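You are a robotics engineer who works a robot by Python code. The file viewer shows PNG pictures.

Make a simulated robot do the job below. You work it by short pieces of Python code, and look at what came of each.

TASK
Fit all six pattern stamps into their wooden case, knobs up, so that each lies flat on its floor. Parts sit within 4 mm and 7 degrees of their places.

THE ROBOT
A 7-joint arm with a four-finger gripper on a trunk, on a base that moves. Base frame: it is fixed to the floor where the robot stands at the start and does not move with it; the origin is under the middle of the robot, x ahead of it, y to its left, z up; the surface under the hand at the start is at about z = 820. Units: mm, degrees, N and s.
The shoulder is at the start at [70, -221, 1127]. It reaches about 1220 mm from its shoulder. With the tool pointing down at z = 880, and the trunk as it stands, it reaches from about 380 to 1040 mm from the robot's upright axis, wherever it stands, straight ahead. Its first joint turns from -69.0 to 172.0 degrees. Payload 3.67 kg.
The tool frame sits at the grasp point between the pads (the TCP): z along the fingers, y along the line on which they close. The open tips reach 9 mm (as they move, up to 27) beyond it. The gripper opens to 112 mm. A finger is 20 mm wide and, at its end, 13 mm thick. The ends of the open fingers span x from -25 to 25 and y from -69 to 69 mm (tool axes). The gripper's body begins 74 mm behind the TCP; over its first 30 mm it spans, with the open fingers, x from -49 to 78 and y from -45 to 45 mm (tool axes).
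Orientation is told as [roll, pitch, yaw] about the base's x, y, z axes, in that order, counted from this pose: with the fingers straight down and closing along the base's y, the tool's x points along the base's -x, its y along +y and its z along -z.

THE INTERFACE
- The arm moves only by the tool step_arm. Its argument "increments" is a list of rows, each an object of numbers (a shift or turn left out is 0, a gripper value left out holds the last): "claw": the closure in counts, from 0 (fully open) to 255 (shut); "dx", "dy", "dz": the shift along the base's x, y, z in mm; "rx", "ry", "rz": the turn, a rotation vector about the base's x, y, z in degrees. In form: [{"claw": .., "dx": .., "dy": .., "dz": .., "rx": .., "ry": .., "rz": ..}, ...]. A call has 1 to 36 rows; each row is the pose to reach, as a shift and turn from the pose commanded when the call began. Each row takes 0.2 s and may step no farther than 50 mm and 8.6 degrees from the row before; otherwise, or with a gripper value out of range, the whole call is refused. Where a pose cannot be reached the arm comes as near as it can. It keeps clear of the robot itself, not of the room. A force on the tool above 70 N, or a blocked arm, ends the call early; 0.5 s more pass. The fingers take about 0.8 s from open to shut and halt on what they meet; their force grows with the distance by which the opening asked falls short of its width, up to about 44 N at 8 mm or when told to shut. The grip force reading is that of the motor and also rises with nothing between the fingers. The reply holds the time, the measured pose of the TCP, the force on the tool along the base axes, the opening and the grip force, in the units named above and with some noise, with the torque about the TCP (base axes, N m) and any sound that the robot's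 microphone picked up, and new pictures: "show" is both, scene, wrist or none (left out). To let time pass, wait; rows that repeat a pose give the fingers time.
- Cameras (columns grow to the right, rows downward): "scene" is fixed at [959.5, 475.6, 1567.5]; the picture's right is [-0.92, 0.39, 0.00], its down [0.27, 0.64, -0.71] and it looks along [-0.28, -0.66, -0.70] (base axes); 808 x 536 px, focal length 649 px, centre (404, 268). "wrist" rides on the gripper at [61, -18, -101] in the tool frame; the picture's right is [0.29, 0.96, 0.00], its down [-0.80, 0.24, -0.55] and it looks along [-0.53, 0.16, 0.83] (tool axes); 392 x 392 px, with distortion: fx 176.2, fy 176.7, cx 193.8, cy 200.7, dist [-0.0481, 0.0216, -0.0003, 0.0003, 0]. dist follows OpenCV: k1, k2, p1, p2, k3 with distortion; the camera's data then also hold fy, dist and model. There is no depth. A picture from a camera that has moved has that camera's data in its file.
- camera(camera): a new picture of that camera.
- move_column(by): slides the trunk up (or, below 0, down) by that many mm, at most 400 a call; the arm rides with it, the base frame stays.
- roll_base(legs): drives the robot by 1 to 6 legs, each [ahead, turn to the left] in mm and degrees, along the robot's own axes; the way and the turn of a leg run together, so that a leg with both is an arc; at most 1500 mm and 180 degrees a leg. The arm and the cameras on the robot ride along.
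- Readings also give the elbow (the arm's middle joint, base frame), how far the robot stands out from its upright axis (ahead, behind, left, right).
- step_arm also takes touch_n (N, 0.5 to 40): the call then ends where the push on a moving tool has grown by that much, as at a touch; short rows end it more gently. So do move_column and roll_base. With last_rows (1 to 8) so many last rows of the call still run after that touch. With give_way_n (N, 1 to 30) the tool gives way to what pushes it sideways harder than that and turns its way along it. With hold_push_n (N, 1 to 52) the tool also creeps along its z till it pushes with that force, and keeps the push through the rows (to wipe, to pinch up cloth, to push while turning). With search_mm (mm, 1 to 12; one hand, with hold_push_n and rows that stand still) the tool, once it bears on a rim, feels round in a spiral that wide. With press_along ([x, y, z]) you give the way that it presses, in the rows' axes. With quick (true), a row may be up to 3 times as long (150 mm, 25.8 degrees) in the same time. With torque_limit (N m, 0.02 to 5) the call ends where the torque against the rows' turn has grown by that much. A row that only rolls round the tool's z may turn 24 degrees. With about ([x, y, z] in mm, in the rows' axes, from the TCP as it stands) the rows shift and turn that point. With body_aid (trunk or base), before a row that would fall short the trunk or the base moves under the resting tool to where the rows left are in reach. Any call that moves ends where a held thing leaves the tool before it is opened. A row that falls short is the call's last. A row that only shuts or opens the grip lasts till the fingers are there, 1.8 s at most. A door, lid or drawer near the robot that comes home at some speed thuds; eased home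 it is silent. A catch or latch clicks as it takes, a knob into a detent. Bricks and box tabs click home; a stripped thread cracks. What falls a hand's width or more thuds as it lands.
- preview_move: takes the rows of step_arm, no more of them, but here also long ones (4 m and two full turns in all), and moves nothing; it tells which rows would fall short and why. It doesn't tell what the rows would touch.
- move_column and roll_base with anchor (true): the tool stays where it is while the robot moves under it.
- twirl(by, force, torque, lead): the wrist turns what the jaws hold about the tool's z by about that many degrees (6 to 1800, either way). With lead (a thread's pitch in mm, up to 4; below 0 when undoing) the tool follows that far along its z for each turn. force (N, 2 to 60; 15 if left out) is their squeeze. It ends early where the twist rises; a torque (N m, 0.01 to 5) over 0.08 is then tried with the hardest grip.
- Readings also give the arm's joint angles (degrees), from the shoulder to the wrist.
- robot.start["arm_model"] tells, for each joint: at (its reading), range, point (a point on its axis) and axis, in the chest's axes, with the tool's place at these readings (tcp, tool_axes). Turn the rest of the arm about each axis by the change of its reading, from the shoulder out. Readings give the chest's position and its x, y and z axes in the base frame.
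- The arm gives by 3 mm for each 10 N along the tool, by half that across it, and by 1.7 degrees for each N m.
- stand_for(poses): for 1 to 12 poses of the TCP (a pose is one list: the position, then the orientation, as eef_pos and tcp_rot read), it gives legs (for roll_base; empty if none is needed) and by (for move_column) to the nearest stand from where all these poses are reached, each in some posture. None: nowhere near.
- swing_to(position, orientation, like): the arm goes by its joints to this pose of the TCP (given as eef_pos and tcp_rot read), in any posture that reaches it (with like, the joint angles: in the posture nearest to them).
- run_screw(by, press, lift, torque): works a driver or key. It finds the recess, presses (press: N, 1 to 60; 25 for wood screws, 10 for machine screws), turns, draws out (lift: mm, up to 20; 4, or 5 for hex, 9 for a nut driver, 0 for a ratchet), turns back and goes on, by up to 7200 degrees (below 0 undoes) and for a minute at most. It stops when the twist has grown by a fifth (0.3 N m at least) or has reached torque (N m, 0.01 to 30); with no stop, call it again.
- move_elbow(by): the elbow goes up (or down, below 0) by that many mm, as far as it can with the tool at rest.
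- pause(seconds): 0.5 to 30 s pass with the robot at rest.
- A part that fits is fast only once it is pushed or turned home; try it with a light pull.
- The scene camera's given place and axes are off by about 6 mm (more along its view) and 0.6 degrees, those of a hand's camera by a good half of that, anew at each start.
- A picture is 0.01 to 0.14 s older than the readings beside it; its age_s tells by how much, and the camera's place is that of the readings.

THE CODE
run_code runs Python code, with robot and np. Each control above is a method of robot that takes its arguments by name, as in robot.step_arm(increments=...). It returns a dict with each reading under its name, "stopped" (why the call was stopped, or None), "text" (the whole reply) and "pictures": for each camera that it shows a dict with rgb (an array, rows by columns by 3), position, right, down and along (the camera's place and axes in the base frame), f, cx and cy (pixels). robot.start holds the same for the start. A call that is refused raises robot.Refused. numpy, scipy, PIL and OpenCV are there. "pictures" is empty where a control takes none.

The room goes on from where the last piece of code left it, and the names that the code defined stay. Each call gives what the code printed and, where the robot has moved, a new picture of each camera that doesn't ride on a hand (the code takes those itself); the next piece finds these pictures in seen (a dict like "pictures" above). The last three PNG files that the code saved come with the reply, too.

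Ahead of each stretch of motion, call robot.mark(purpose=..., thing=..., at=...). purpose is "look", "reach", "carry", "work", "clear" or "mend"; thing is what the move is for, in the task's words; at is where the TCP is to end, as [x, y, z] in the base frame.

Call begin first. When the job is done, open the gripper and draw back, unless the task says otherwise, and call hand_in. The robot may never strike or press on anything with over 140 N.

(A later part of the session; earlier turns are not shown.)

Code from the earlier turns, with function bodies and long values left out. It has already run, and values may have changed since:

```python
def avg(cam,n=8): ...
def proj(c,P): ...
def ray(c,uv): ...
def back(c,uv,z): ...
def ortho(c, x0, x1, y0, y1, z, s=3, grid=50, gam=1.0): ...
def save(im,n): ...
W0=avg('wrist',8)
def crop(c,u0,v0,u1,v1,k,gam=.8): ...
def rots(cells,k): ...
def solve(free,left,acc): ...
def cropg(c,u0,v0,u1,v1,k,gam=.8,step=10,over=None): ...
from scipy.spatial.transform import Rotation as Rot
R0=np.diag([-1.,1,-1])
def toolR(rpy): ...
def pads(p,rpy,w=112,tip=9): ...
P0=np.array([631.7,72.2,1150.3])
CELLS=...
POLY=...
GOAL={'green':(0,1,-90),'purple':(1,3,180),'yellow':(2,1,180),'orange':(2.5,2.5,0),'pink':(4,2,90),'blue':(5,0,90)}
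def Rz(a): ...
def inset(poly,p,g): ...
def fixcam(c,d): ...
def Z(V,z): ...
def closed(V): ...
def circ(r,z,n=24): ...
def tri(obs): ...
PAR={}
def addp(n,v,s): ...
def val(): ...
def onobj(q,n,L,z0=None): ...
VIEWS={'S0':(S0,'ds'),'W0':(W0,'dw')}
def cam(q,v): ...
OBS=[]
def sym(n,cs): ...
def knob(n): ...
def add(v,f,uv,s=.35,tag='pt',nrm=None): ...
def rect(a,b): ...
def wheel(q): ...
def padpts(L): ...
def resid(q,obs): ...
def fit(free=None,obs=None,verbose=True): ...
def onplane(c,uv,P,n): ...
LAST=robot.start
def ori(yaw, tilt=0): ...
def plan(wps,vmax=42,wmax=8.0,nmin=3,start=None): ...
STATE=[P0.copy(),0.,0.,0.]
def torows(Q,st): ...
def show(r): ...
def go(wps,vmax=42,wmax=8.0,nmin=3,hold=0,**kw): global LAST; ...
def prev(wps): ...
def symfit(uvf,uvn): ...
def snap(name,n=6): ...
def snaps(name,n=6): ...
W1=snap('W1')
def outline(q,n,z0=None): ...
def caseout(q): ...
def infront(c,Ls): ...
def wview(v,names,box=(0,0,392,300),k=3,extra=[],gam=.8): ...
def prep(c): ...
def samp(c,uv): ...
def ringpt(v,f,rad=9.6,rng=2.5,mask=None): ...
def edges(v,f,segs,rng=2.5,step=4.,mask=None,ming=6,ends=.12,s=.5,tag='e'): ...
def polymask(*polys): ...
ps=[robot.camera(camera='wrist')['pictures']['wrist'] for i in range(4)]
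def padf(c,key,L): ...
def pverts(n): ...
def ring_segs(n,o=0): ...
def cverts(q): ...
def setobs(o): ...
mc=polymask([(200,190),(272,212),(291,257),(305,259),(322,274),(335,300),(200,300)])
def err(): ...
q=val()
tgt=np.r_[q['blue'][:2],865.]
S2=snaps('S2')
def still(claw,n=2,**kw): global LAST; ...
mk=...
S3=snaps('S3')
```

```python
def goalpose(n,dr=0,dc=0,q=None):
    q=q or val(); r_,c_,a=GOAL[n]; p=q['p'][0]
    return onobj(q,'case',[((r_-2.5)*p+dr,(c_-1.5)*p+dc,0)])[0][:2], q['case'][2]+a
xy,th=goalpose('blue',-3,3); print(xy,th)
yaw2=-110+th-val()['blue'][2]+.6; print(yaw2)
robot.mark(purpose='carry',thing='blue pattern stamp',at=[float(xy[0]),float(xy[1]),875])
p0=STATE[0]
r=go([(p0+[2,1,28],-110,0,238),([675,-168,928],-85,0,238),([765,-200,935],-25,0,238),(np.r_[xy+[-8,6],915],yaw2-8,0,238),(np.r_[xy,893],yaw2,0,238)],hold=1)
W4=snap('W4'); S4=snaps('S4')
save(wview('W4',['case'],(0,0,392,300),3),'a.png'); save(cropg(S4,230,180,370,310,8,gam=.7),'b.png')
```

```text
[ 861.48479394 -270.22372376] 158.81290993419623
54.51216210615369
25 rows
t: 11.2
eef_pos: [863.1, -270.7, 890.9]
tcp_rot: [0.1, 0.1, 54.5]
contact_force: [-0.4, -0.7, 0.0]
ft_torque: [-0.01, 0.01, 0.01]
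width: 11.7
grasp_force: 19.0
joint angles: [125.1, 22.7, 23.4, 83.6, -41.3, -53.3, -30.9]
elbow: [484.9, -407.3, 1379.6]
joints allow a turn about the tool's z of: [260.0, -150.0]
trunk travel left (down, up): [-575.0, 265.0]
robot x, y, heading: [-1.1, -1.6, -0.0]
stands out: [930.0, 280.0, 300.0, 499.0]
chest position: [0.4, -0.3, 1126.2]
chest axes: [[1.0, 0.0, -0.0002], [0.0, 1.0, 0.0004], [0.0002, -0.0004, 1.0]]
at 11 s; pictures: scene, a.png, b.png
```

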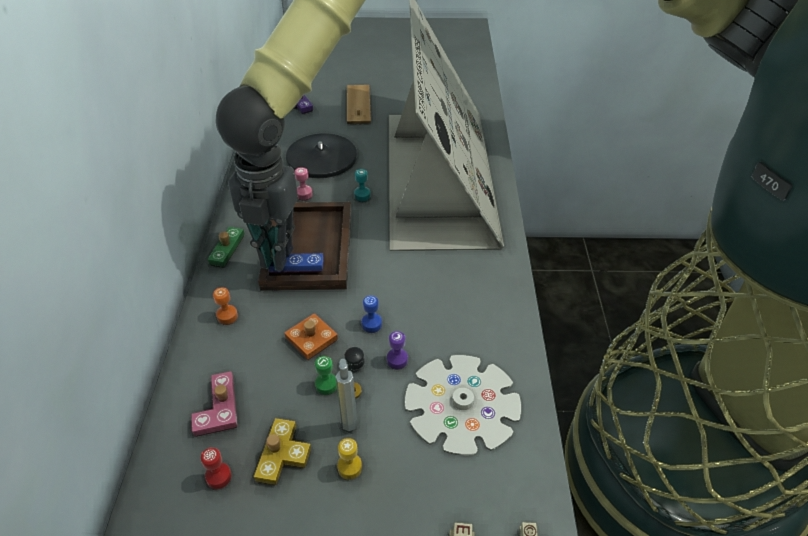

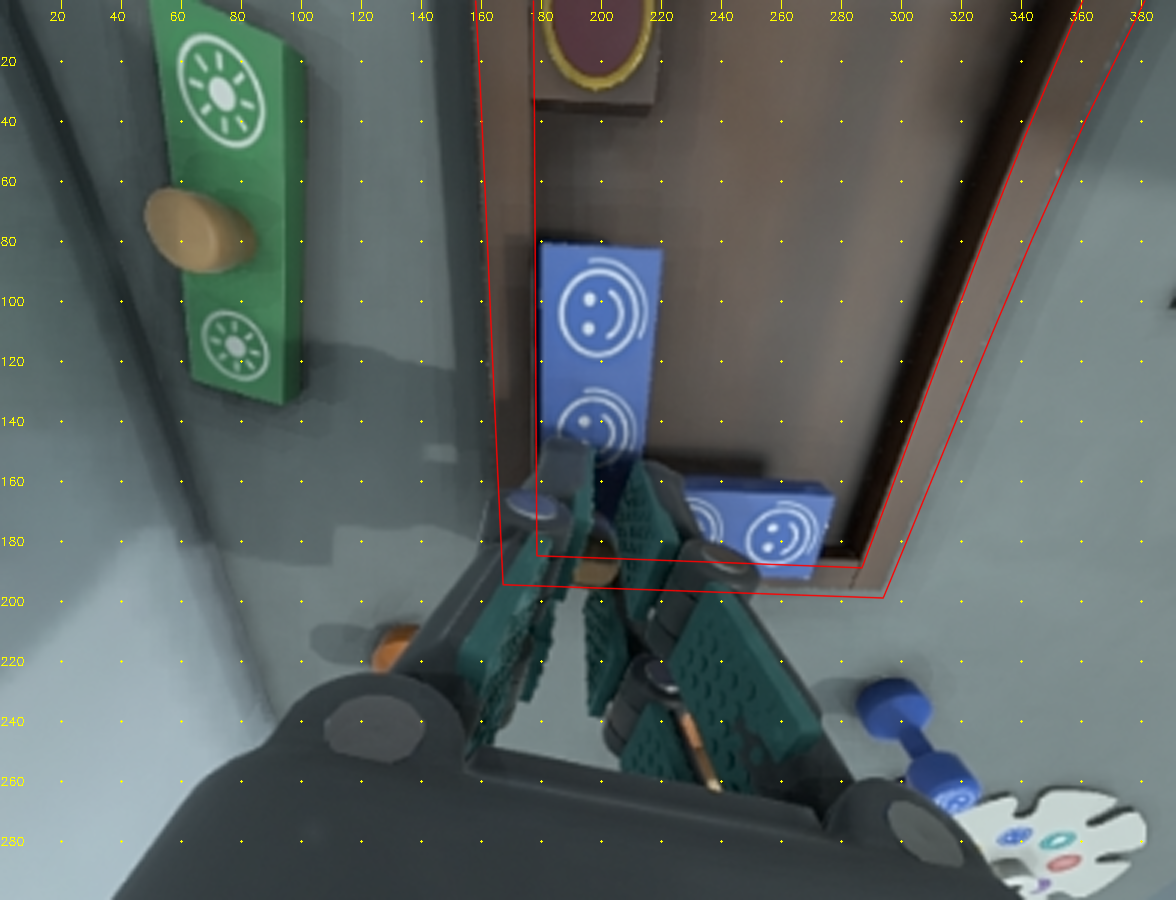

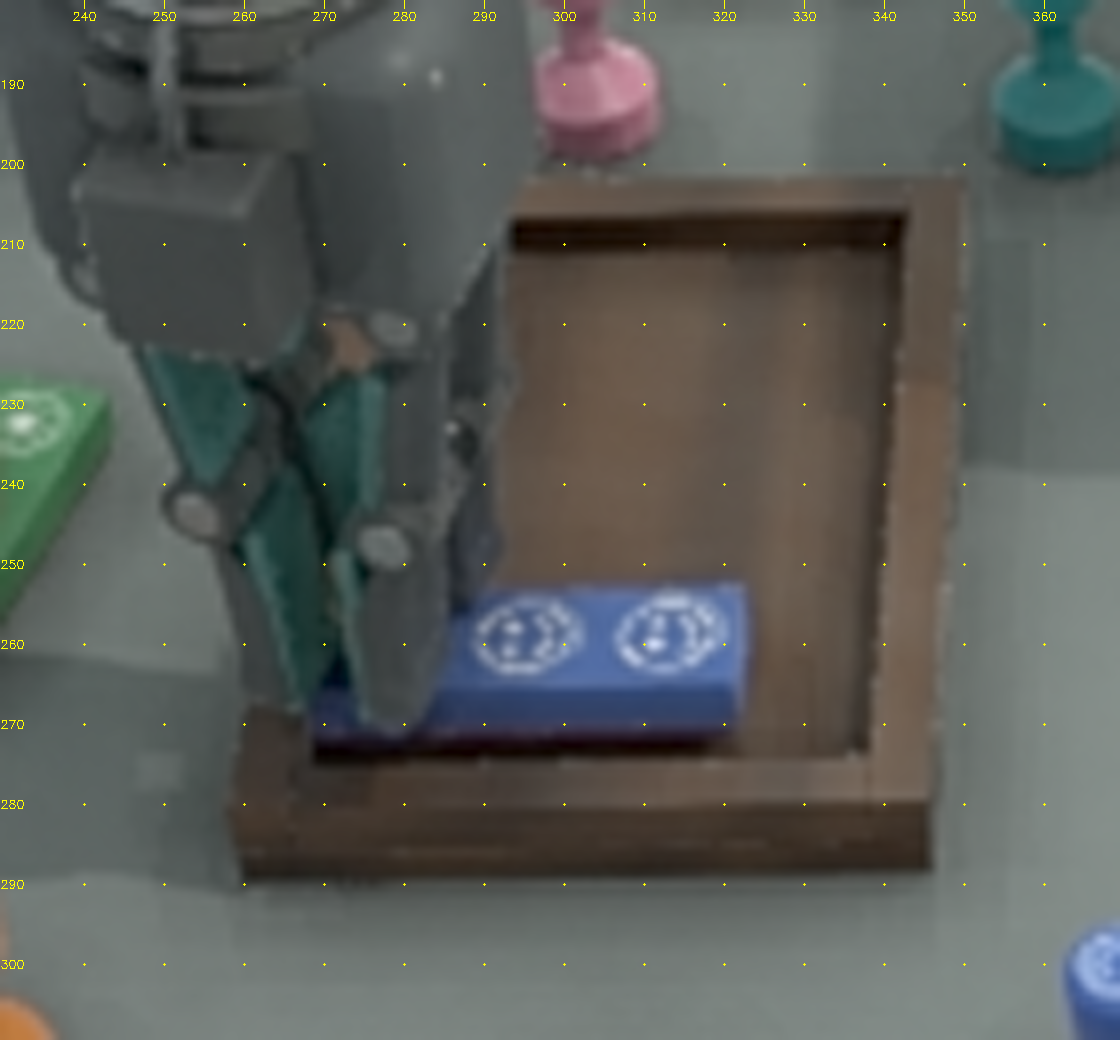

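```python
def cam(q,v):
    c,k=VIEWS[v]; c=fixcam(c,q[k])
    if 'n'+v in q:
        d=q['n'+v]; Rn=Rot.from_rotvec(np.radians(d[3:])).as_matrix(); t=c['tcp']
        c['position']=t+Rn@(c['position']-t)+d[:3]
        for a in('right','down','along'): c[a]=Rn@c[a]
    return c
W0['tcp']=P0; W0['rpy']=np.zeros(3)
def noisy(v): addp('n'+v,np.zeros(6),[.3,.3,.3,.07,.07,.07])
for v in('W0','W1','W2','W3','W4'): noisy(v)
def hverts(n,key):
    # held/posed piece: key = [x,y,z of the underside at the knob axis, tilt x, tilt y, yaw]
    def f(q):
        V=inset(POLY[n],q['p'][0],q['g'][0]); L=np.vstack([Z(V,q['h'][0]),Z(V,q['hr'][0])]); return hpose(q,key,L)
    return f
def hpose(q,key,L):
    d=q[key]; Rm=Rot.from_rotvec(np.radians([d[3],d[4],0])).as_matrix()@Rz(d[5]); return np.asarray(L,float)@Rm.T+d[:3]
addp('hr',1.2,1)
mc4=polymask([(176,76),(225,76),(222,150),(282,156),(278,195),(258,195),(290,260),(100,260),(160,175),(176,150)])
mb4=polymask([(150,143),(200,143),(200,150),(222,150),(232,160),(236,176),(255,186),(260,200),(260,260),(150,260)])
addp('hb4',[863.1,-270.7,849.3,0,0,158.8],[2,2,2,1,1,2]); addp('hb3',[626.3,-163.2,823.4,0,0,-4.5],[2,2,2,.3,.3,2])
def seg_case4(): return [(0,1),(2,3),(4,5),(6,7),(10,11),(1,2,.75,1),(5,6,.7,1),(18,19),(17,18)]
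setobs(edges('W4',cverts,seg_case4(),mask=mc4,rng=4,tag='case',s=.6,ming=4))
add('W4',sym('green',[(-1,0),(1,0)]),[(73.5,29.7),(77.7,114.5)],.6)
add('W4',lambda q:wheel(q)[[0,1,2]],[(337.7,278.7),(352,279.3),(354,287.3)],.7)
r=fit(verbose=False)
for it in range(2):
    setobs(edges('W4',cverts,seg_case4(),mask=mc4,rng=1.8,tag='case',s=.6,ming=4,step=6))
    setobs(edges('W4',pverts('green'),ring_segs(4)+[(6,7)],mask=polymask([(44,58),(90,58),(90,95),(44,95)]),rng=1.8,tag='green',step=6))
    setobs(edges('W4',hverts('blue','hb4'),ring_segs(6),mask=mb4,rng=2.5-it,tag='held'))
    setobs(edges('W3',hverts('blue','hb3'),ring_segs(6),mask=mb4,rng=2.5-it,tag='held'))
    setobs(edges('S4',hverts('blue','hb4'),[(0,1,.45,1),(1,2),(2,3,0,.85),(6,7,.4,1)],rng=1.8,tag='held',step=3))
    r=fit(verbose=it==1)
def hout(n,key):
    q=val(); V=hverts(n,key)(q); k=len(V)//2
    dens=lambda V: np.vstack([np.linspace(a,b,6) for a,b in zip(V,np.roll(V,-1,0))])
    return [dens(V[:k])]
def stats(views):
    for o,e in zip(OBS,resid(val(),OBS)):
        if o[0] in views: e=e*o[4]; print(o[0],o[5],len(e),'med',np.median(abs(e)).round(2),'n>0.7',(abs(e)>.7).sum(), e.round(1) if len(e)<9 else '')
stats(['W1','W2','W3','W4','S4'])
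def incase(key):
    q=val(); d=q[key]; L=(np.r_[d[:2]-q['case'][:2],0])@Rz(q['case'][2]); return L[:2], d[5 if len(d)>3 else 2]-q['case'][2]
def rel(n,key):
    q=val(); L,a=incase(key); r_,c_,g=GOAL[n]; p=q['p'][0]
    return (L-[(r_-2.5)*p,(c_-1.5)*p]).round(2), round((a-g+180)%360-180,2)
print('rel',rel('blue','hb4'))
q=val();V=cverts(q)
save(wview('W4',['case','green'],(30,0,392,220),4,extra=hout('blue','hb4')+[closed(V[8:12]),V[16:20]],gam=.7),'a.png')
```

```text
ds [ 1.63 -0.36  0.08 -0.55 -0.28 -0.2 ] +- [1.36 1.59 1.48 0.09 0.08 0.07]
dw [-0.24  1.76 -9.32  0.05 -0.38  0.04] +- [0.29 0.62 0.88 0.08 0.07 0.08]
zt [822.18] +- [1.02]
h [12.21] +- [0.21]
p [28.01] +- [0.06]
g [0.44] +- [0.04]
hk [19.85] +- [0.29]
rk [7.5] +- [2.]
blue [ 624.37 -165.04   -5.25] +- [0.21 0.26 0.14]
pink [992.99 -70.02  82.09] +- [0.54 0.58 0.31]
yellow [948.01  29.03  57.21] +- [0.57 0.5  0.27]
orange [ 853.13 -131.83   20.79] +- [0.36 0.39 0.45]
green [ 927.86 -370.92   53.66] +- [0.44 0.47 0.17]
purple [ 683.16 -775.21    3.94] +- [1.09 1.69 1.85]
case [ 801.54 -319.82   68.59] +- [0.3  0.37 0.1 ]
ci [83.81 56.29] +- [0.22 0.1 ]
cw [11.71] +- [0.07]
ch [21.39] +- [0.23]
cf [10.27] +- [0.3]
cb [-0.69  0.41] +- [0.28 0.19]
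wheel [696.49  51.11  -6.59  36.92   0.75  11.95] +- [0.33 0.3  0.19 0.13 0.5  0.6 ]
pad [56.54  9.15] +- [0.38 1.07]
pad36 [18.39 25.93] +- [0.44 1.15]
nW0 [-0.11  0.29  0.08  0.04  0.   -0.01] +- [0.26 0.26 0.28 0.06 0.06 0.05]
nW1 [-0.18  0.23 -0.11  0.03  0.01 -0.04] +- [0.21 0.22 0.25 0.06 0.06 0.05]
nW2 [-0.15 -0.15  0.44 -0.   -0.01 -0.01] +- [0.21 0.22 0.25 0.07 0.07 0.07]
nW3 [ 0.03  0.03  0.04  0.   -0.    0.  ] +- [0.3  0.3  0.3  0.07 0.07 0.07]
nW4 [ 0.04  0.09 -0.39 -0.   -0.07  0.05] +- [0.28 0.29 0.23 0.06 0.06 0.05]
hr [0.01] +- [0.44]
hb4 [ 862.03 -270.98  848.78   -0.25    0.26  158.82] +- [0.33 0.35 1.07 0.51 0.63 0.15]
hb3 [ 625.08 -164.49  821.46    0.      0.03   -6.07] +- [0.38 0.4  1.06 0.28 0.28 0.17]
W1 pt 6 med 0.09 n>0.7 0 [ 0.1  0.1  0.  -0.2 -0.2 -0.1]
W1 pt 2 med 0.5 n>0.7 1 [-0.  1.]
W1 pt 4 med 0.27 n>0.7 0 [-0.5  0.1 -0.3 -0.2]
W1 pt 2 med 0.24 n>0.7 0 [-0.4  0.1]
W1 pt 8 med 0.27 n>0.7 0 [ 0.1  0.  -0.5 -0.6 -0.3 -0.1  0.4 -0.2]
W1 pad 4 med 0.92 n>0.7 4 [-0.9 -1.  -0.9 -0.7]
W1 blue 49 med 0.09 n>0.7 2 
W1 case 102 med 0.11 n>0.7 1 
W2 blue 52 med 0.16 n>0.7 2 
W4 pt 4 med 0.58 n>0.7 1 [0.5 1.4 0.6 0.6]
W4 pt 6 med 0.38 n>0.7 0 [ 0.2 -0.6  0.1  0.4  0.4 -0.4]
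W4 case 192 med 0.17 n>0.7 12 
W4 green 61 med 0.19 n>0.7 1 
W4 held 59 med 0.12 n>0.7 0 
W3 held 58 med 0.05 n>0.7 0 
S4 held 29 med 0.23 n>0.7 7 
rel (array([-2.48,  3.53]), np.float64(0.23))
at 11 s; pictures: a.png
```

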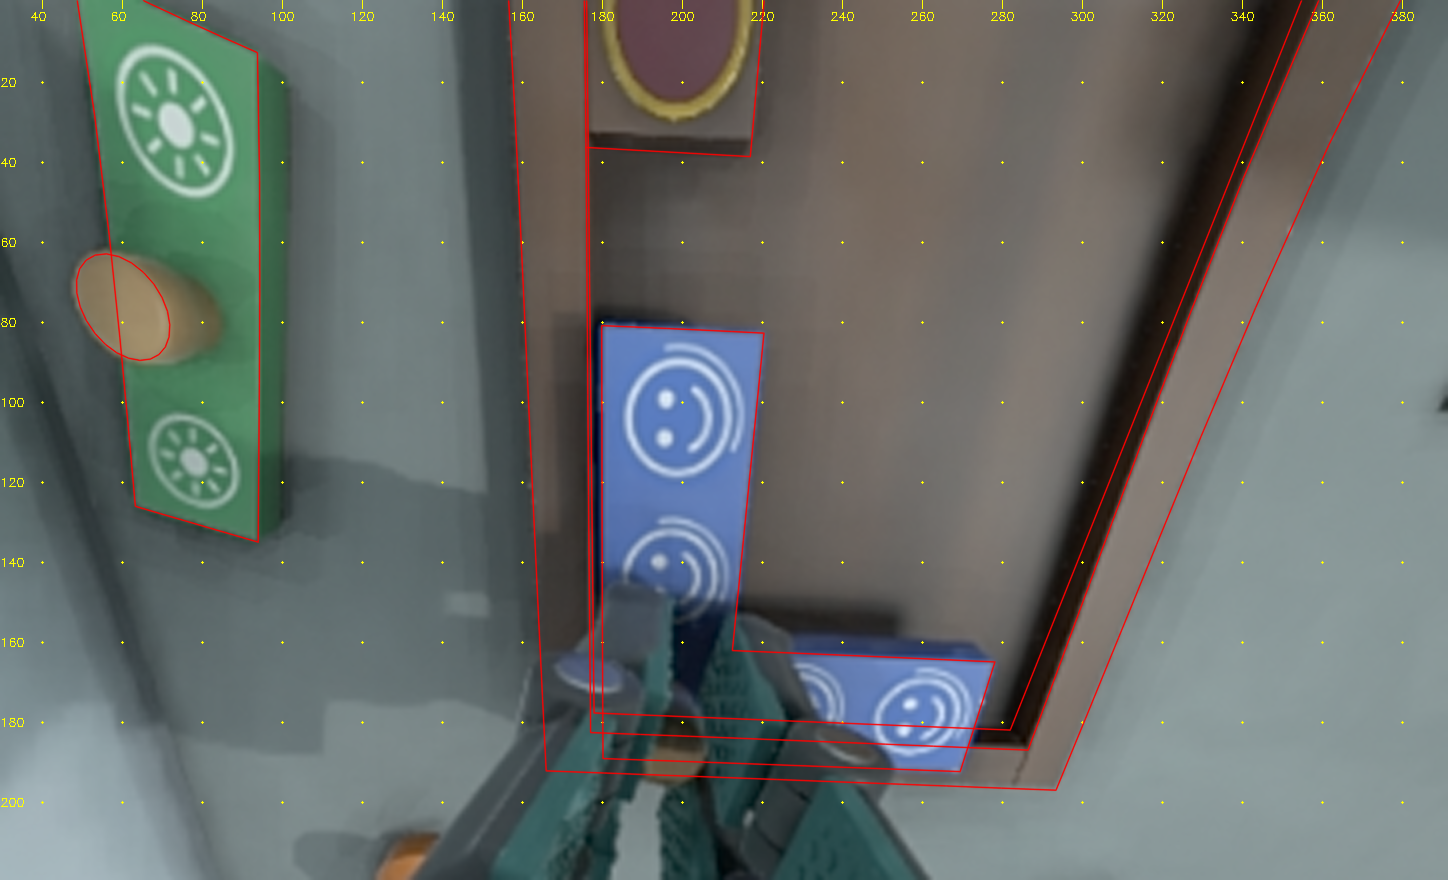

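```python
OBS[:]=[o for o in OBS if not(o[0]=='W4' and o[5]=='case')]
PAR['cb'][0]=np.array([.5,.5]); PAR['cf'][0]=np.array([9.5])
def seg_case4(): return [(0,1),(2,3),(4,5),(6,7),(10,11),(1,2,.87,1),(5,6,.75,1),(18,19),(17,18),(22,23)]
setobs(edges('W4',cverts,[s for s in seg_case4() if s[0]<16],mask=mc4,rng=1.8,tag='case',s=.6,ming=4,step=6))
add('W4',lambda q:cverts(q)[[18,22]],[(217.3,33.8),(214,38.2)],.4,'blk')
r=fit(verbose=False)
for it in range(2):
    setobs(edges('W4',cverts,seg_case4(),mask=mc4,rng=1.5,tag='case',s=.6,ming=4,step=6))
    r=fit(verbose=it==1)
print('rel',rel('blue','hb4'))
q=val();V=cverts(q)
ex=hout('blue','hb4')+[closed(V[8:12]),V[16:20],V[20:24]]
save(np.hstack([wview('W4',['case'],(150,0,240,100),8,extra=ex,gam=.6),wview('W4',['case'],(230,110,320,210),8,extra=ex,gam=.6)]),'a.png')
save(np.hstack([cropg(W4,150,0,240,100,8,gam=.6),cropg(W4,230,110,320,210,8,gam=.6)]),'b.png')
o=[o for o in OBS if o[0]=='W4' and o[5]=='case'][0]; print((resid(q,[o])[0]*o[4]).round(1))
```

```text
ds [ 1.05  0.98 -0.13 -0.46 -0.25 -0.19] +- [1.37 1.58 1.48 0.09 0.08 0.07]
dw [-0.25  1.8  -9.3   0.04 -0.4   0.05] +- [0.29 0.62 0.88 0.07 0.07 0.08]
zt [822.28] +- [1.02]
h [12.32] +- [0.21]
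p [27.98] +- [0.06]
g [0.44] +- [0.04]
hk [19.86] +- [0.29]
rk [7.5] +- [2.]
blue [ 624.31 -165.07   -5.28] +- [0.21 0.26 0.14]
pink [992.98 -69.93  82.08] +- [0.54 0.58 0.31]
yellow [948.06  29.13  57.21] +- [0.57 0.5  0.27]
orange [ 853.12 -131.83   20.77] +- [0.36 0.39 0.45]
green [ 927.79 -370.86   53.63] +- [0.44 0.47 0.17]
purple [ 682.56 -776.65    3.96] +- [1.09 1.69 1.86]
case [ 801.33 -320.41   68.57] +- [0.3  0.36 0.1 ]
ci [84.11 56.31] +- [0.22 0.1 ]
cw [11.72] +- [0.07]
ch [21.25] +- [0.23]
cf [9.82] +- [0.3]
cb [0.62 0.45] +- [0.26 0.17]
wheel [696.55  51.04  -6.61  36.93   0.65  11.93] +- [0.33 0.3  0.19 0.13 0.5  0.6 ]
pad [56.62  9.39] +- [0.39 1.07]
pad36 [18.38 25.73] +- [0.44 1.15]
nW0 [-0.19  0.29  0.07  0.04  0.01 -0.  ] +- [0.26 0.26 0.28 0.06 0.06 0.05]
nW1 [-0.2   0.23 -0.11  0.02  0.01 -0.06] +- [0.21 0.22 0.25 0.06 0.06 0.05]
nW2 [-0.15 -0.19  0.45 -0.   -0.02 -0.01] +- [0.21 0.22 0.25 0.07 0.07 0.07]
nW3 [ 0.03  0.03  0.04  0.   -0.    0.  ] +- [0.3  0.3  0.3  0.07 0.07 0.07]
nW4 [ 0.05  0.13 -0.4  -0.01 -0.06  0.05] +- [0.28 0.29 0.23 0.06 0.06 0.05]
hr [0.19] +- [0.44]
hb4 [ 862.09 -270.97  848.98   -0.23    0.18  158.82] +- [0.33 0.35 1.07 0.51 0.63 0.15]
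hb3 [ 625.03 -164.48  821.53    0.01    0.03   -6.1 ] +- [0.38 0.4  1.06 0.28 0.28 0.17]
rel (array([-1.73,  3.47]), np.float64(0.26))
[-0.3 -0.4 -0.2 -0.5  0.4  0.4  0.4  0.3  0.3  0.2  0.2  0.3 -0.1  0.1 -0.  -0.  -0.1 -0.   0.1 -0.  -0.  -0.  -0.  -0.  -0.  -0.1 -0.1  0.1 -0.
 -0.1 -0.1 -0.  -0.1 -0.2 -0.1 -0.1 -0.1 -0.1 -0.1 -0.1 -0.1 -0.1 -0.2 -0.1 -0.1 -0.2 -0.1 -0.1 -0.1 -0.1 -0.2 -0.2 -0.1 -0.1 -0.2 -0.2 -0.1 -0.1
 -0.1 -0.1  0.  -0.2  0.  -0.1 -0.2  0.   0.  -0.2  0.1  0.  -0.1 -0.1  0.2  0.   0.  -0.2 -0.4 -0.4 -0.1  0.1  0.3  0.   0.1 -0.1  0.1  0.  -0.1
  0.   0.   0.   0.1  0.  -0.7 -0.2 -0.1 -0.1 -0.5  0.1 -0.2  0.5  0.8  0.  -0.5 -0.7 -0.1 -0.2  0.3  0.2  0.1  0.2  0.3  0.2  0.3  0.3  0.2  0.1
  0.2  0.2  0.1  0.2  0.3  0.1  0.2  0.3 -0.  -0.2 -0.  -0.  -0.   0.1 -0.1 -0.3  0.1  0.  -0.2 -0.5 -0.6 -0.1 -0.3 -0.1  0.  -0.3 -0.1 -0.4 -0.4
 -0.2 -0.5 -0.3  0.1  0.  -0.3  0.  -0.2 -0.2  0.8 -0.7 -0.3  0.2  0.8  0.1 -0.3 -0.1 -0.5 -0.5 -0.1  0.  -0.1  0.1 -0.5  0.   0.1  0.6  0.   0.7
  0.2  0.7  0.8  0.6  0.7  0.8 -0.7  0.1  0.   0.2 -0.3 -0.  -0.1  0.2 -0.2  0.1 -0.   0.3  0.4  0.3  0.   0.3  0.4  0.4  0.3  0.6  0. ]
at 11 s; pictures: a.png, b.png
```

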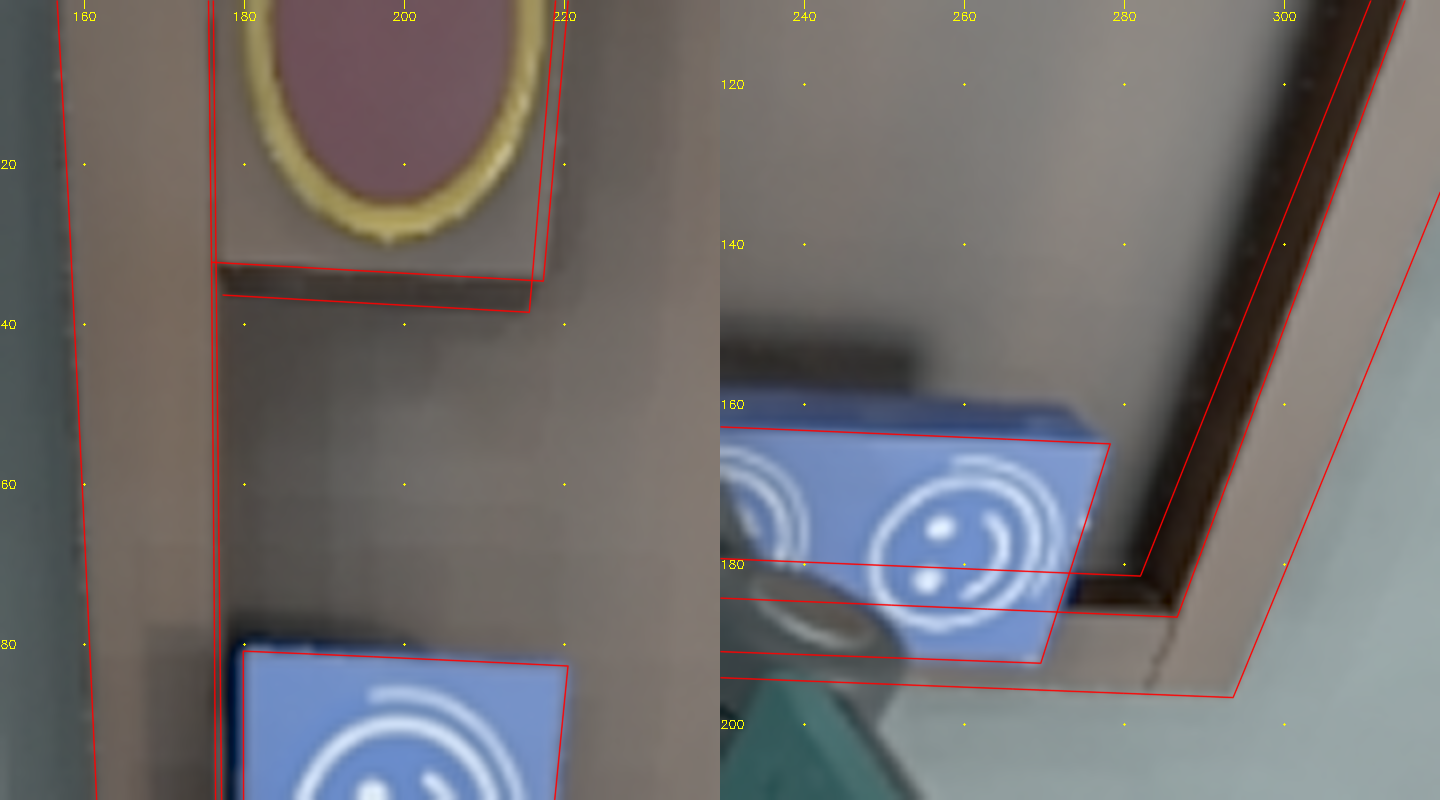

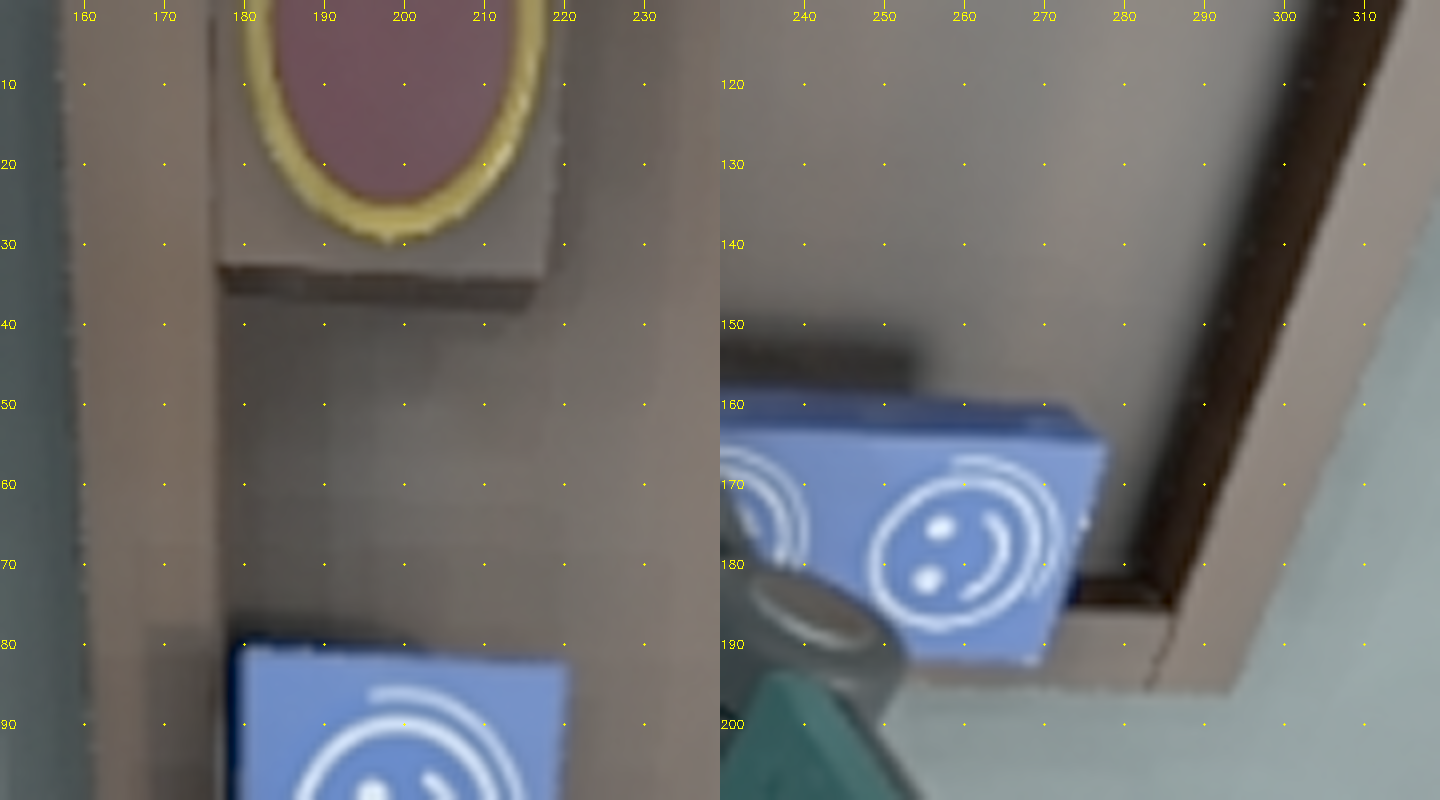

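```python
addp('idw',np.zeros(4),[1.0,1.5,1.5,.3]); addp('ids',np.zeros(4),[.7,1,1,.001])
def cam(q,v):
    c,k=VIEWS[v]; c=fixcam(c,q[k]); i=q['i'+k]
    c['f']=c['f']*(1+i[0]/100); c['cx']=c['cx']+i[1]; c['cy']=c['cy']+i[2]
    if 'fy' in c: c['fy']=c['fy']*(1+i[0]/100); c['dist']=c['dist']+[i[3]/100,0,0,0,0]
    if 'n'+v in q:
        d=q['n'+v]; Rn=Rot.from_rotvec(np.radians(d[3:])).as_matrix(); t=c['tcp']
        c['position']=t+Rn@(c['position']-t)+d[:3]
        for a in('right','down','along'): c[a]=Rn@c[a]
    return c
c0=r.cost
r=fit(); print(c0,r.cost); print('rel',rel('blue','hb4'))
o=[o for o in OBS if o[0]=='W4' and o[5]=='case'][0]; print((resid(val(),[o])[0]*o[4]).round(1)[-30:])
stats(['W0','W1','W2','W3','W4','S4','S1'])
```

```text
ds [ 0.77  1.39 -0.38 -0.4  -0.21 -0.21] +- [1.44 1.65 3.68 0.13 0.12 0.08]
dw [-0.48  1.68 -8.97  0.15 -0.37  0.05] +- [0.44 0.65 1.07 0.13 0.09 0.09]
zt [822.34] +- [1.02]
h [12.34] +- [0.22]
p [28.] +- [0.06]
g [0.45] +- [0.04]
hk [19.87] +- [0.29]
rk [7.5] +- [2.]
blue [ 624.22 -165.09   -5.27] +- [0.24 0.27 0.15]
pink [993.1  -69.72  82.11] +- [0.58 0.66 0.31]
yellow [948.17  29.36  57.22] +- [0.62 0.61 0.28]
orange [ 853.22 -131.71   20.79] +- [0.38 0.42 0.45]
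green [ 927.93 -370.93   53.7 ] +- [0.51 0.51 0.18]
purple [ 682.51 -777.62    4.01] +- [1.17 2.17 1.87]
case [ 801.4  -320.53   68.59] +- [0.33 0.41 0.11]
ci [84.22 56.34] +- [0.27 0.11]
cw [11.73] +- [0.07]
ch [21.24] +- [0.23]
cf [9.84] +- [0.3]
cb [0.59 0.46] +- [0.26 0.17]
wheel [696.56  51.29  -6.6   36.96   0.77  11.92] +- [0.4  0.41 0.2  0.13 0.54 0.6 ]
pad [56.59  9.34] +- [0.4  1.08]
pad36 [18.39 25.64] +- [0.43 1.15]
nW0 [-0.19  0.33  0.03  0.05  0.01 -0.01] +- [0.26 0.26 0.29 0.06 0.07 0.06]
nW1 [-0.22  0.22 -0.14  0.02  0.02 -0.05] +- [0.21 0.22 0.25 0.06 0.06 0.06]
nW2 [-0.14 -0.18  0.49 -0.   -0.02 -0.01] +- [0.22 0.23 0.25 0.07 0.07 0.07]
nW3 [ 0.03  0.03  0.04  0.   -0.    0.  ] +- [0.3  0.3  0.3  0.07 0.07 0.07]
nW4 [ 0.08  0.11 -0.37 -0.01 -0.06  0.06] +- [0.29 0.29 0.23 0.06 0.06 0.06]
hr [0.22] +- [0.45]
hb4 [ 862.23 -270.99  849.02   -0.21    0.17  158.83] +- [0.37 0.37 1.07 0.51 0.63 0.16]
hb3 [ 624.93 -164.51  821.52    0.      0.03   -6.09] +- [0.4  0.43 1.07 0.28 0.28 0.18]
idw [-0.16 -0.11 -0.52 -0.02] +- [0.26 0.36 0.51 0.11]
ids [-0.06  0.28 -0.38  0.  ] +- [0.39 0.95 0.96 0.  ]
154.56240144513407 153.7809879651522
rel (array([-1.66,  3.45]), np.float64(0.24))
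[ 0.6  0.   0.7  0.2  0.7  0.8  0.6  0.7  0.8 -0.7  0.1 -0.   0.2 -0.3  0.  -0.1  0.2 -0.2  0.1 -0.   0.3  0.4  0.3  0.   0.3  0.4  0.4  0.3  0.6
 -0. ]
W0 pt 8 med 0.11 n>0.7 0 [-0.  -0.3 -0.  -0.1  0.3 -0.2 -0.  -0.1]
W0 pt 2 med 0.13 n>0.7 0 [-0.   0.2]
W0 pt 4 med 0.08 n>0.7 0 [-0.   0.1  0.1  0. ]
W0 pt 4 med 0.07 n>0.7 0 [ 0.1 -0.   0.2 -0. ]
W0 pt 2 med 0.08 n>0.7 0 [-0.2 -0. ]
W0 pt 18 med 0.06 n>0.7 0 
W0 pad 10 med 0.43 n>0.7 1 
W1 pt 6 med 0.1 n>0.7 0 [ 0.1  0.1  0.  -0.2 -0.2 -0.1]
W1 pt 2 med 0.5 n>0.7 1 [-0.  1.]
W1 pt 4 med 0.15 n>0.7 0 [-0.2  0.  -0.1 -0.3]
W1 pt 2 med 0.04 n>0.7 0 [-0.   0.1]
W1 pt 8 med 0.27 n>0.7 0 [ 0.2  0.  -0.5 -0.6 -0.3 -0.1  0.4 -0.2]
W1 pad 4 med 0.75 n>0.7 3 [-0.6 -1.  -0.7 -0.8]
S1 pad 4 med 0.2 n>0.7 0 [ 0.2 -0.2  0.1 -0.2]
W1 blue 49 med 0.1 n>0.7 2 
W1 case 102 med 0.08 n>0.7 1 
W2 blue 52 med 0.17 n>0.7 2 
W4 pt 4 med 0.51 n>0.7 1 [0.5 1.3 0.5 0.5]
W4 pt 6 med 0.38 n>0.7 0 [ 0.3 -0.7  0.1  0.3  0.5 -0.4]
W4 green 61 med 0.18 n>0.7 1 
W4 held 59 med 0.12 n>0.7 0 
W3 held 58 med 0.06 n>0.7 0 
S4 held 29 med 0.22 n>0.7 6 
W4 blk 4 med 0.58 n>0.7 2 [0.1 0.8 1.6 0.3]
W4 case 201 med 0.12 n>0.7 8
at 11 s; pictures: none, as the robot has not moved
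```

```python
for k in('idw','ids'): PAR[k][0]=np.zeros(4); PAR[k][2]=np.full(4,1e-3)
def cvec(dr,dc,dz=0): return Rz(val()['case'][2])@np.array([dr,dc,dz],float)
def rel_go(steps,dyaw=0,**kw):
    """explicit rows, each (dr,dc,dz) from the present command, in case axes"""
    global LAST
    n=len(steps); Q=np.array([np.r_[STATE[0]+cvec(*s[:3]),STATE[1]+dyaw*min(1,(i+1)/min(n,2)),STATE[2],s[3] if len(s)>3 else STATE[3]] for i,s in enumerate(steps)])
    r=robot.step_arm(increments=torows(Q,STATE),**kw); LAST=r
    STATE[:]=[Q[-1,:3].copy(),Q[-1,3],Q[-1,4],Q[-1,5]]
    if r['stopped']: STATE[0]=np.array(r['eef_pos'],float)
    print(r['text'].split('joint angles')[0]); print('stopped',r['stopped']); return r
r=rel_go([(-.3,-.3,-3),(-.5,-.8,-7),(-.5,-1,-11),(-.3,-1.2,-13.5),(-.3,-1.2,-13.5)],dyaw=-.2,touch_n=3)
W5=snap('W5'); S5=snaps('S5'); noisy('W5')
save(wview('W5',['case'],(130,0,330,220),5,gam=.7),'a.png')
```

```text
t: 12.6
eef_pos: [863.5, -271.9, 878.1]
tcp_rot: [0.0, 0.0, 54.3]
contact_force: [0.5, -0.3, 0.0]
ft_torque: [0.02, 0.0, 0.01]
width: 11.7
grasp_force: 19.0

stopped None
at 13 s; pictures: scene, a.png
```

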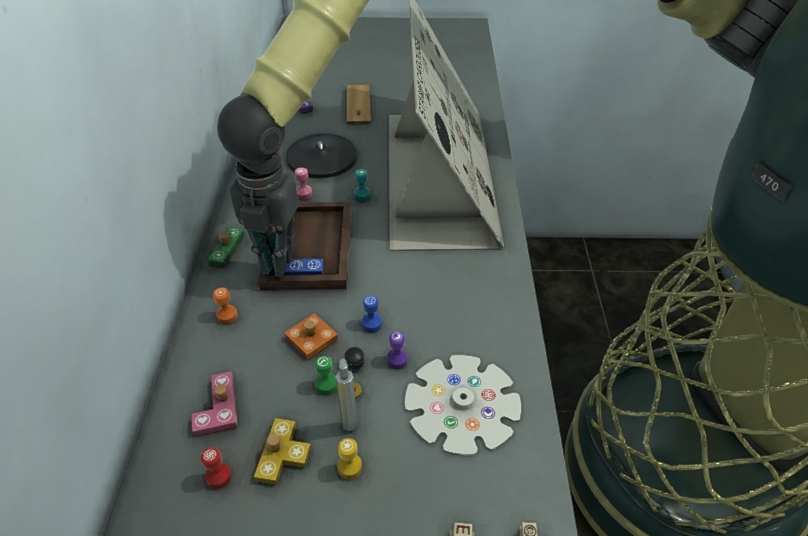

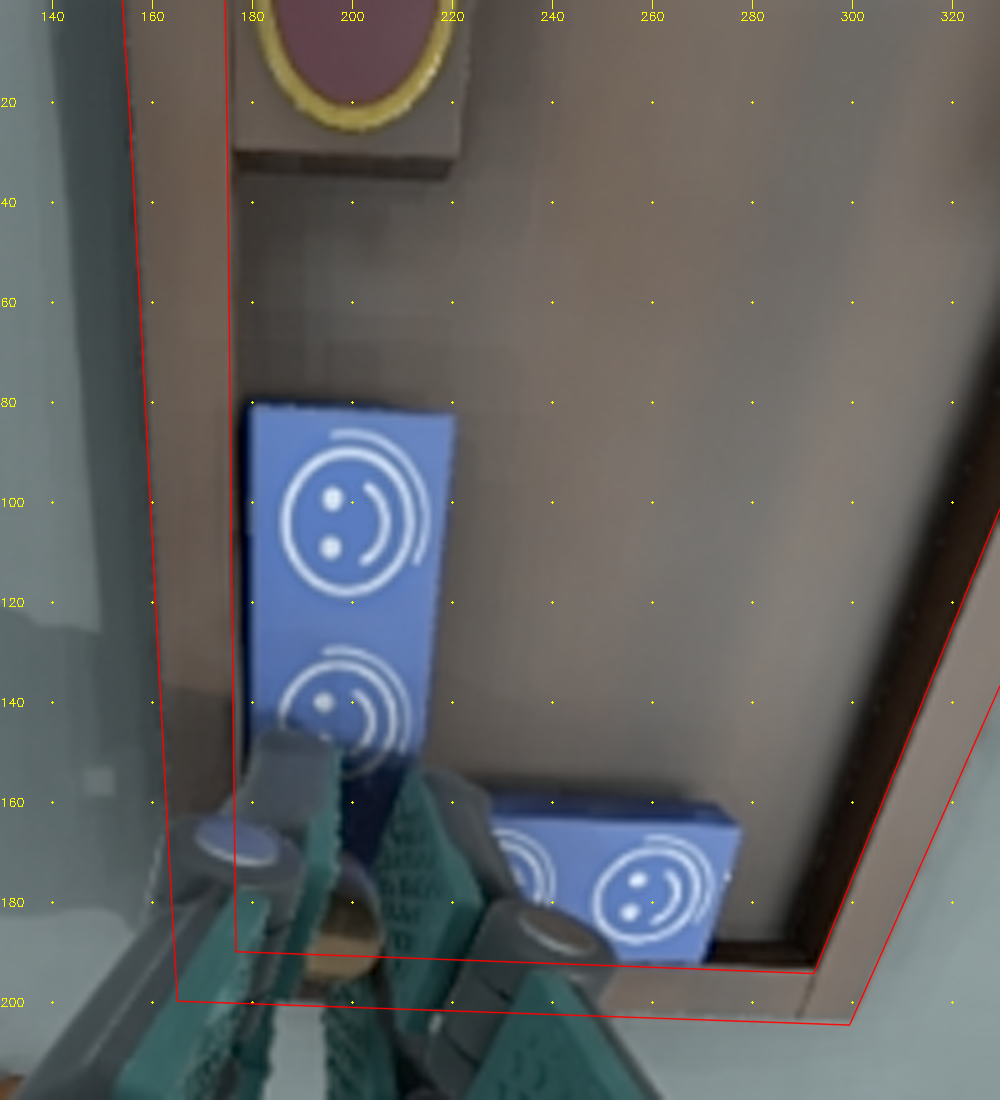

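```python
def noisy(v): addp('n'+v,np.zeros(6),[.6,.6,.6,.12,.12,.12])
for v in('W0','W1','W2','W3','W4','W5'): PAR['n'+v][2]=np.array([.6,.6,.6,.12,.12,.12])
# nominal camera->tool rotation, for a finer tool pose from the picture data
def camR(c): R=np.stack([c['right'],c['down'],c['along']],1);U,_,Vt=np.linalg.svd(R);return U@Vt
RCT=Rot.from_matrix([toolR(VIEWS[v][0]['rpy']).T@camR(VIEWS[v][0]) for v in('W0','W1','W2','W3','W4','W5')]).mean().as_matrix()
def toolpose(q,v):
    c=VIEWS[v][0]; d=q['n'+v]; Rn=Rot.from_rotvec(np.radians(d[3:])).as_matrix()
    return c['tcp']+d[:3], Rn@camR(c)@RCT.T@R0
def gpose(q,v,key):
    t,Rm=toolpose(q,v); d=q[key]
    return t+Rm@d[:3], Rm@Rot.from_rotvec(np.radians([d[3],d[4],0])).as_matrix()@Rz(d[5])
def gverts(n,v,key):
    def f(q):
        V=inset(POLY[n],q['p'][0],q['g'][0]); L=np.vstack([Z(V,q['h'][0]),Z(V,0)]); t,Rm=gpose(q,v,key); return L@Rm.T+t
    return f
def grel(n,v,key):
    q=val(); t,Rm=gpose(q,v,key); Rc=Rz(q['case'][2]); L=(t-np.r_[q['case'][:2],q['zt'][0]+q['cf'][0]])@Rc; r_,c_,g=GOAL[n]; p=q['p'][0]
    M=Rc.T@Rm; a=np.degrees(np.arctan2(M[1,0],M[0,0])); per={'orange':90,'green':180}.get(n,360)
    return dict(d=(L-[(r_-2.5)*p,(c_-1.5)*p,0]).round(2),yaw=round((a-g+per/2)%per-per/2,2),up=np.degrees(M[:2,2]).round(2))
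def gout(n,v,key):
    V=gverts(n,v,key)(val()); k=len(V)//2
    return [np.vstack([np.linspace(a,b,6) for a,b in zip(V[:k],np.roll(V[:k],-1,0))])]
OBS[:]=[o for o in OBS if o[5]!='held']
for k in('hb3','hb4','hr','idw','ids'):
    if k[0]=='h': PAR.pop(k)
addp('gb',[0,0,-42.8,0,0,104],[1,1,.7,.4,.4,2])
def active(obs):
    used=set()
    class Spy(dict):
        def __getitem__(s,k): used.add(k); return dict.__getitem__(s,k)
    resid(Spy(val()),obs); return used
def lfit(views,free,verbose=True): return fit(free,[o for o in OBS if o[0] in views],verbose)
mc5=polymask([(177,76),(225,76),(222,150),(282,156),(273,196),(258,196),(290,260),(100,260),(160,165),(177,150)])
for it in range(2):
    for v in('W3','W4','W5'): setobs(edges(v,gverts('blue',v,'gb'),ring_segs(6),mask=mb4,rng=2.5-it,tag='held',step=6))
    setobs(edges('S4',gverts('blue','W4','gb'),[(0,1,.45,1),(1,2),(2,3,0,.85)],rng=1.8,tag='held',step=3))
    setobs(edges('S5',gverts('blue','W5','gb'),[(1,2),(2,3,0,.85)],rng=1.8,tag='held',step=3))
    setobs(edges('W5',cverts,seg_case4(),mask=mc5,rng=2.2-.7*it,tag='case',s=.6,ming=4,step=6))
    lfit(['W3','W4','W5','S4','S5'],['gb','nW3','nW4','nW5'],False)
import time; t_=time.time()
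def gfit(verbose=True): return fit([k for k in PAR if k in active(OBS) and k not in('idw','ids')],verbose=verbose)
r=gfit(); print(time.time()-t_)
for v in('W4','W5'): print(v,grel('blue',v,'gb'))
stats(['W3','W4','W5','S4','S5'])
save(wview('W5',['case'],(130,0,330,220),5,gam=.7,extra=gout('blue','W5','gb')),'a.png')
```

```text
ds [ 0.28  1.54 -0.33 -0.48 -0.19 -0.2 ] +- [1.49 1.62 1.66 0.09 0.09 0.09]
dw [-0.42  1.12 -8.19  0.03 -0.41  0.05] +- [0.4  0.52 0.68 0.08 0.09 0.11]
zt [820.83] +- [0.75]
h [12.35] +- [0.21]
p [28.05] +- [0.06]
g [0.46] +- [0.04]
hk [19.87] +- [0.29]
blue [ 623.98 -165.14   -5.27] +- [0.27 0.34 0.16]
pink [993.18 -69.95  82.06] +- [0.66 0.68 0.31]
yellow [948.28  29.2   57.18] +- [0.69 0.58 0.28]
orange [ 853.14 -131.87   20.76] +- [0.44 0.46 0.45]
green [ 927.8  -370.97   53.65] +- [0.57 0.63 0.18]
purple [ 682.11 -776.9     3.96] +- [1.26 1.83 1.86]
case [ 801.17 -320.56   68.58] +- [0.41 0.47 0.12]
ci [84.17 56.37] +- [0.23 0.11]
cw [11.69] +- [0.05]
ch [21.27] +- [0.23]
cf [9.81] +- [0.29]
cb [0.51 0.3 ] +- [0.24 0.14]
wheel [696.38  51.18  -6.62  36.98   0.6   11.97] +- [0.4  0.36 0.2  0.13 0.52 0.6 ]
pad [56.68 10.34] +- [0.4  0.93]
pad36 [18.4  26.76] +- [0.42 1.02]
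nW0 [-0.46  0.58  0.42  0.06  0.04 -0.  ] +- [0.43 0.41 0.51 0.09 0.1  0.07]
nW1 [-0.31  0.36 -0.    0.02  0.01 -0.07] +- [0.37 0.39 0.4  0.1  0.09 0.07]
nW2 [-0.31 -0.06  0.9   0.   -0.02 -0.02] +- [0.37 0.39 0.39 0.12 0.12 0.1 ]
nW3 [-0.  0. -0. -0. -0. -0.] +- [0.6  0.6  0.6  0.12 0.12 0.12]
nW4 [-0.33  0.12 -0.42 -0.05 -0.09  0.08] +- [0.4  0.41 0.33 0.09 0.09 0.07]
nW5 [ 0.27  0.15 -0.68  0.03 -0.03 -0.02] +- [0.4  0.42 0.35 0.1  0.11 0.08]
gb [ -0.83   0.39 -42.75  -0.14   0.08 104.27] +- [0.35 0.33 0.63 0.31 0.35 0.15]
10.557986974716187
W4 {'d': array([-1.92,  3.67, 17.09]), 'yaw': np.float64(0.23), 'up': array([ 0.24, -0.  ])}
W5 {'d': array([-2.53,  2.34,  4.03]), 'yaw': np.float64(0.14), 'up': array([ 0.1 , -0.04])}
W4 pt 4 med 0.53 n>0.7 1 [0.4 1.1 0.5 0.5]
W4 pt 6 med 0.39 n>0.7 0 [ 0.3 -0.5  0.2  0.5  0.6 -0.2]
W4 green 61 med 0.19 n>0.7 1 
W4 blk 4 med 0.58 n>0.7 2 [0.2 0.8 1.8 0.3]
W4 case 201 med 0.12 n>0.7 8 
W3 held 11 med 1.11 n>0.7 8 
W4 held 38 med 0.2 n>0.7 0 
W5 held 38 med 0.18 n>0.7 1 
S4 held 20 med 0.56 n>0.7 7 
S5 held 13 med 0.73 n>0.7 7 
W5 case 252 med 0.1 n>0.7 6
at 13 s; pictures: a.png
```

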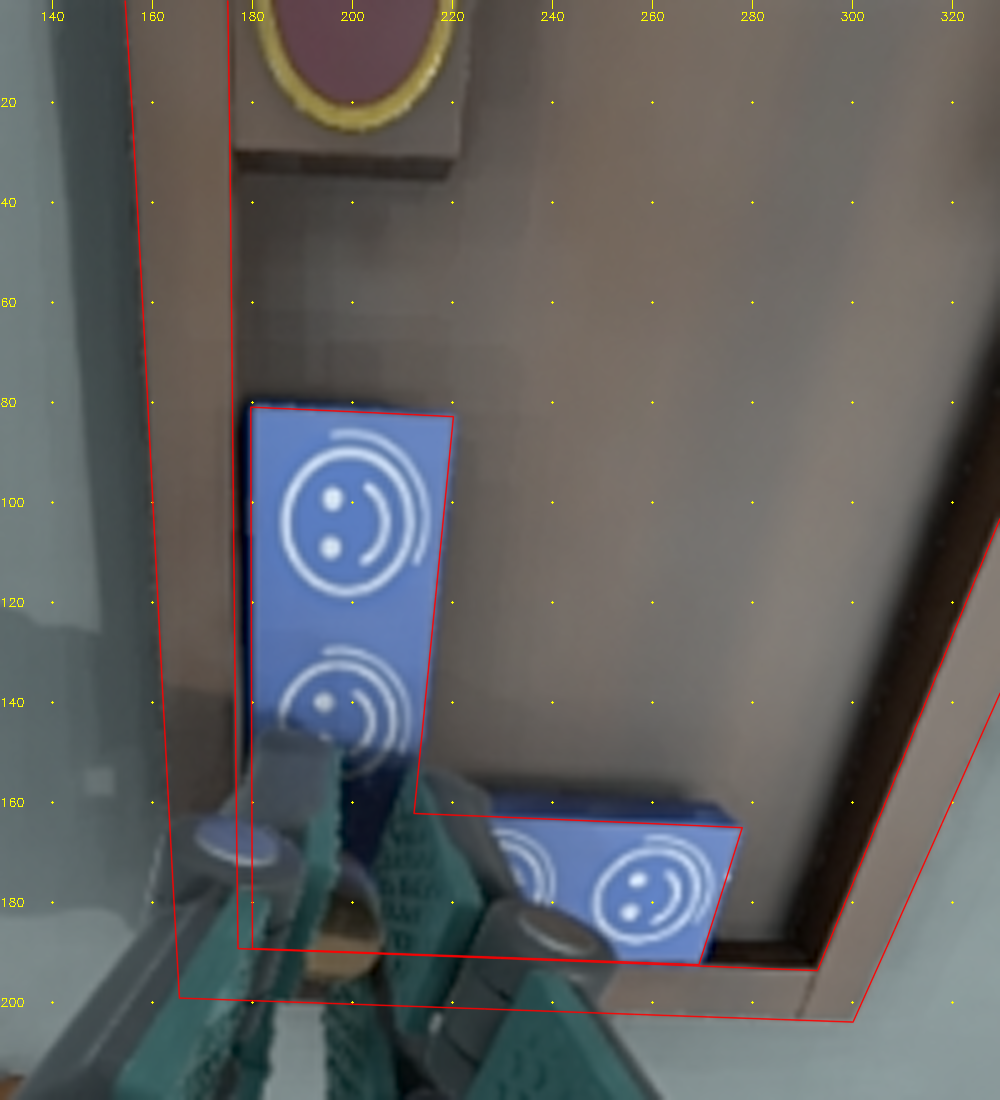

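```python
for v in('W0','W1','W2','W3','W4','W5'):
    c=VIEWS[v][0]; Rt=camR(c)@RCT.T
    print(v,((c['position']-c['tcp'])@Rt).round(2),np.degrees(Rot.from_matrix(Rt@toolR(c['rpy']).T).as_rotvec()).round(2), c['position'],c['tcp'])
x=robot.camera(camera='wrist'); print(x['text'], x['taken']); print(x['pictures']['wrist']['position'])
save(np.hstack([cropg(cam(val(),'S5'),255,235,355,295,8,gam=.7,over=gout('blue','W5','gb')+caseout(val())),cropg(S5,255,235,355,295,8,gam=.7)]),'a.png')
```

```text
W0 [  60.37  -19.6  -100.  ] [-0.02  0.09  0.04] [ 571.5   52.6 1250.4] [ 631.7   72.2 1150.3]
W1 [  60.94  -17.59 -101.29] [0.   0.09 0.18] [ 630.   -96.3 1026.7] [ 626.4 -159.6  925.4]
W2 [  60.71  -18.35 -101.11] [-0.05  0.09 -0.17] [ 629.5 -100.6  965.4] [ 625.6 -163.6  864.1]
W3 [  59.42  -19.56 -100.17] [-0.09  0.13 -0.17] [ 628.7 -100.9  965.4] [ 626.3 -163.2  865.1]
W4 [  61.88  -18.22 -102.08] [-0.    0.12 -0.05] [ 842.4 -331.6  993.1] [ 863.1 -270.7  890.9]
W5 [  62.25  -18.02 -102.58] [0.04 0.18 0.16] [ 842.3 -333.1  980.7] [ 863.5 -271.9  878.1]
taken 
[ 842.3 -333.1  980.7]
at 13 s; pictures: a.png
```

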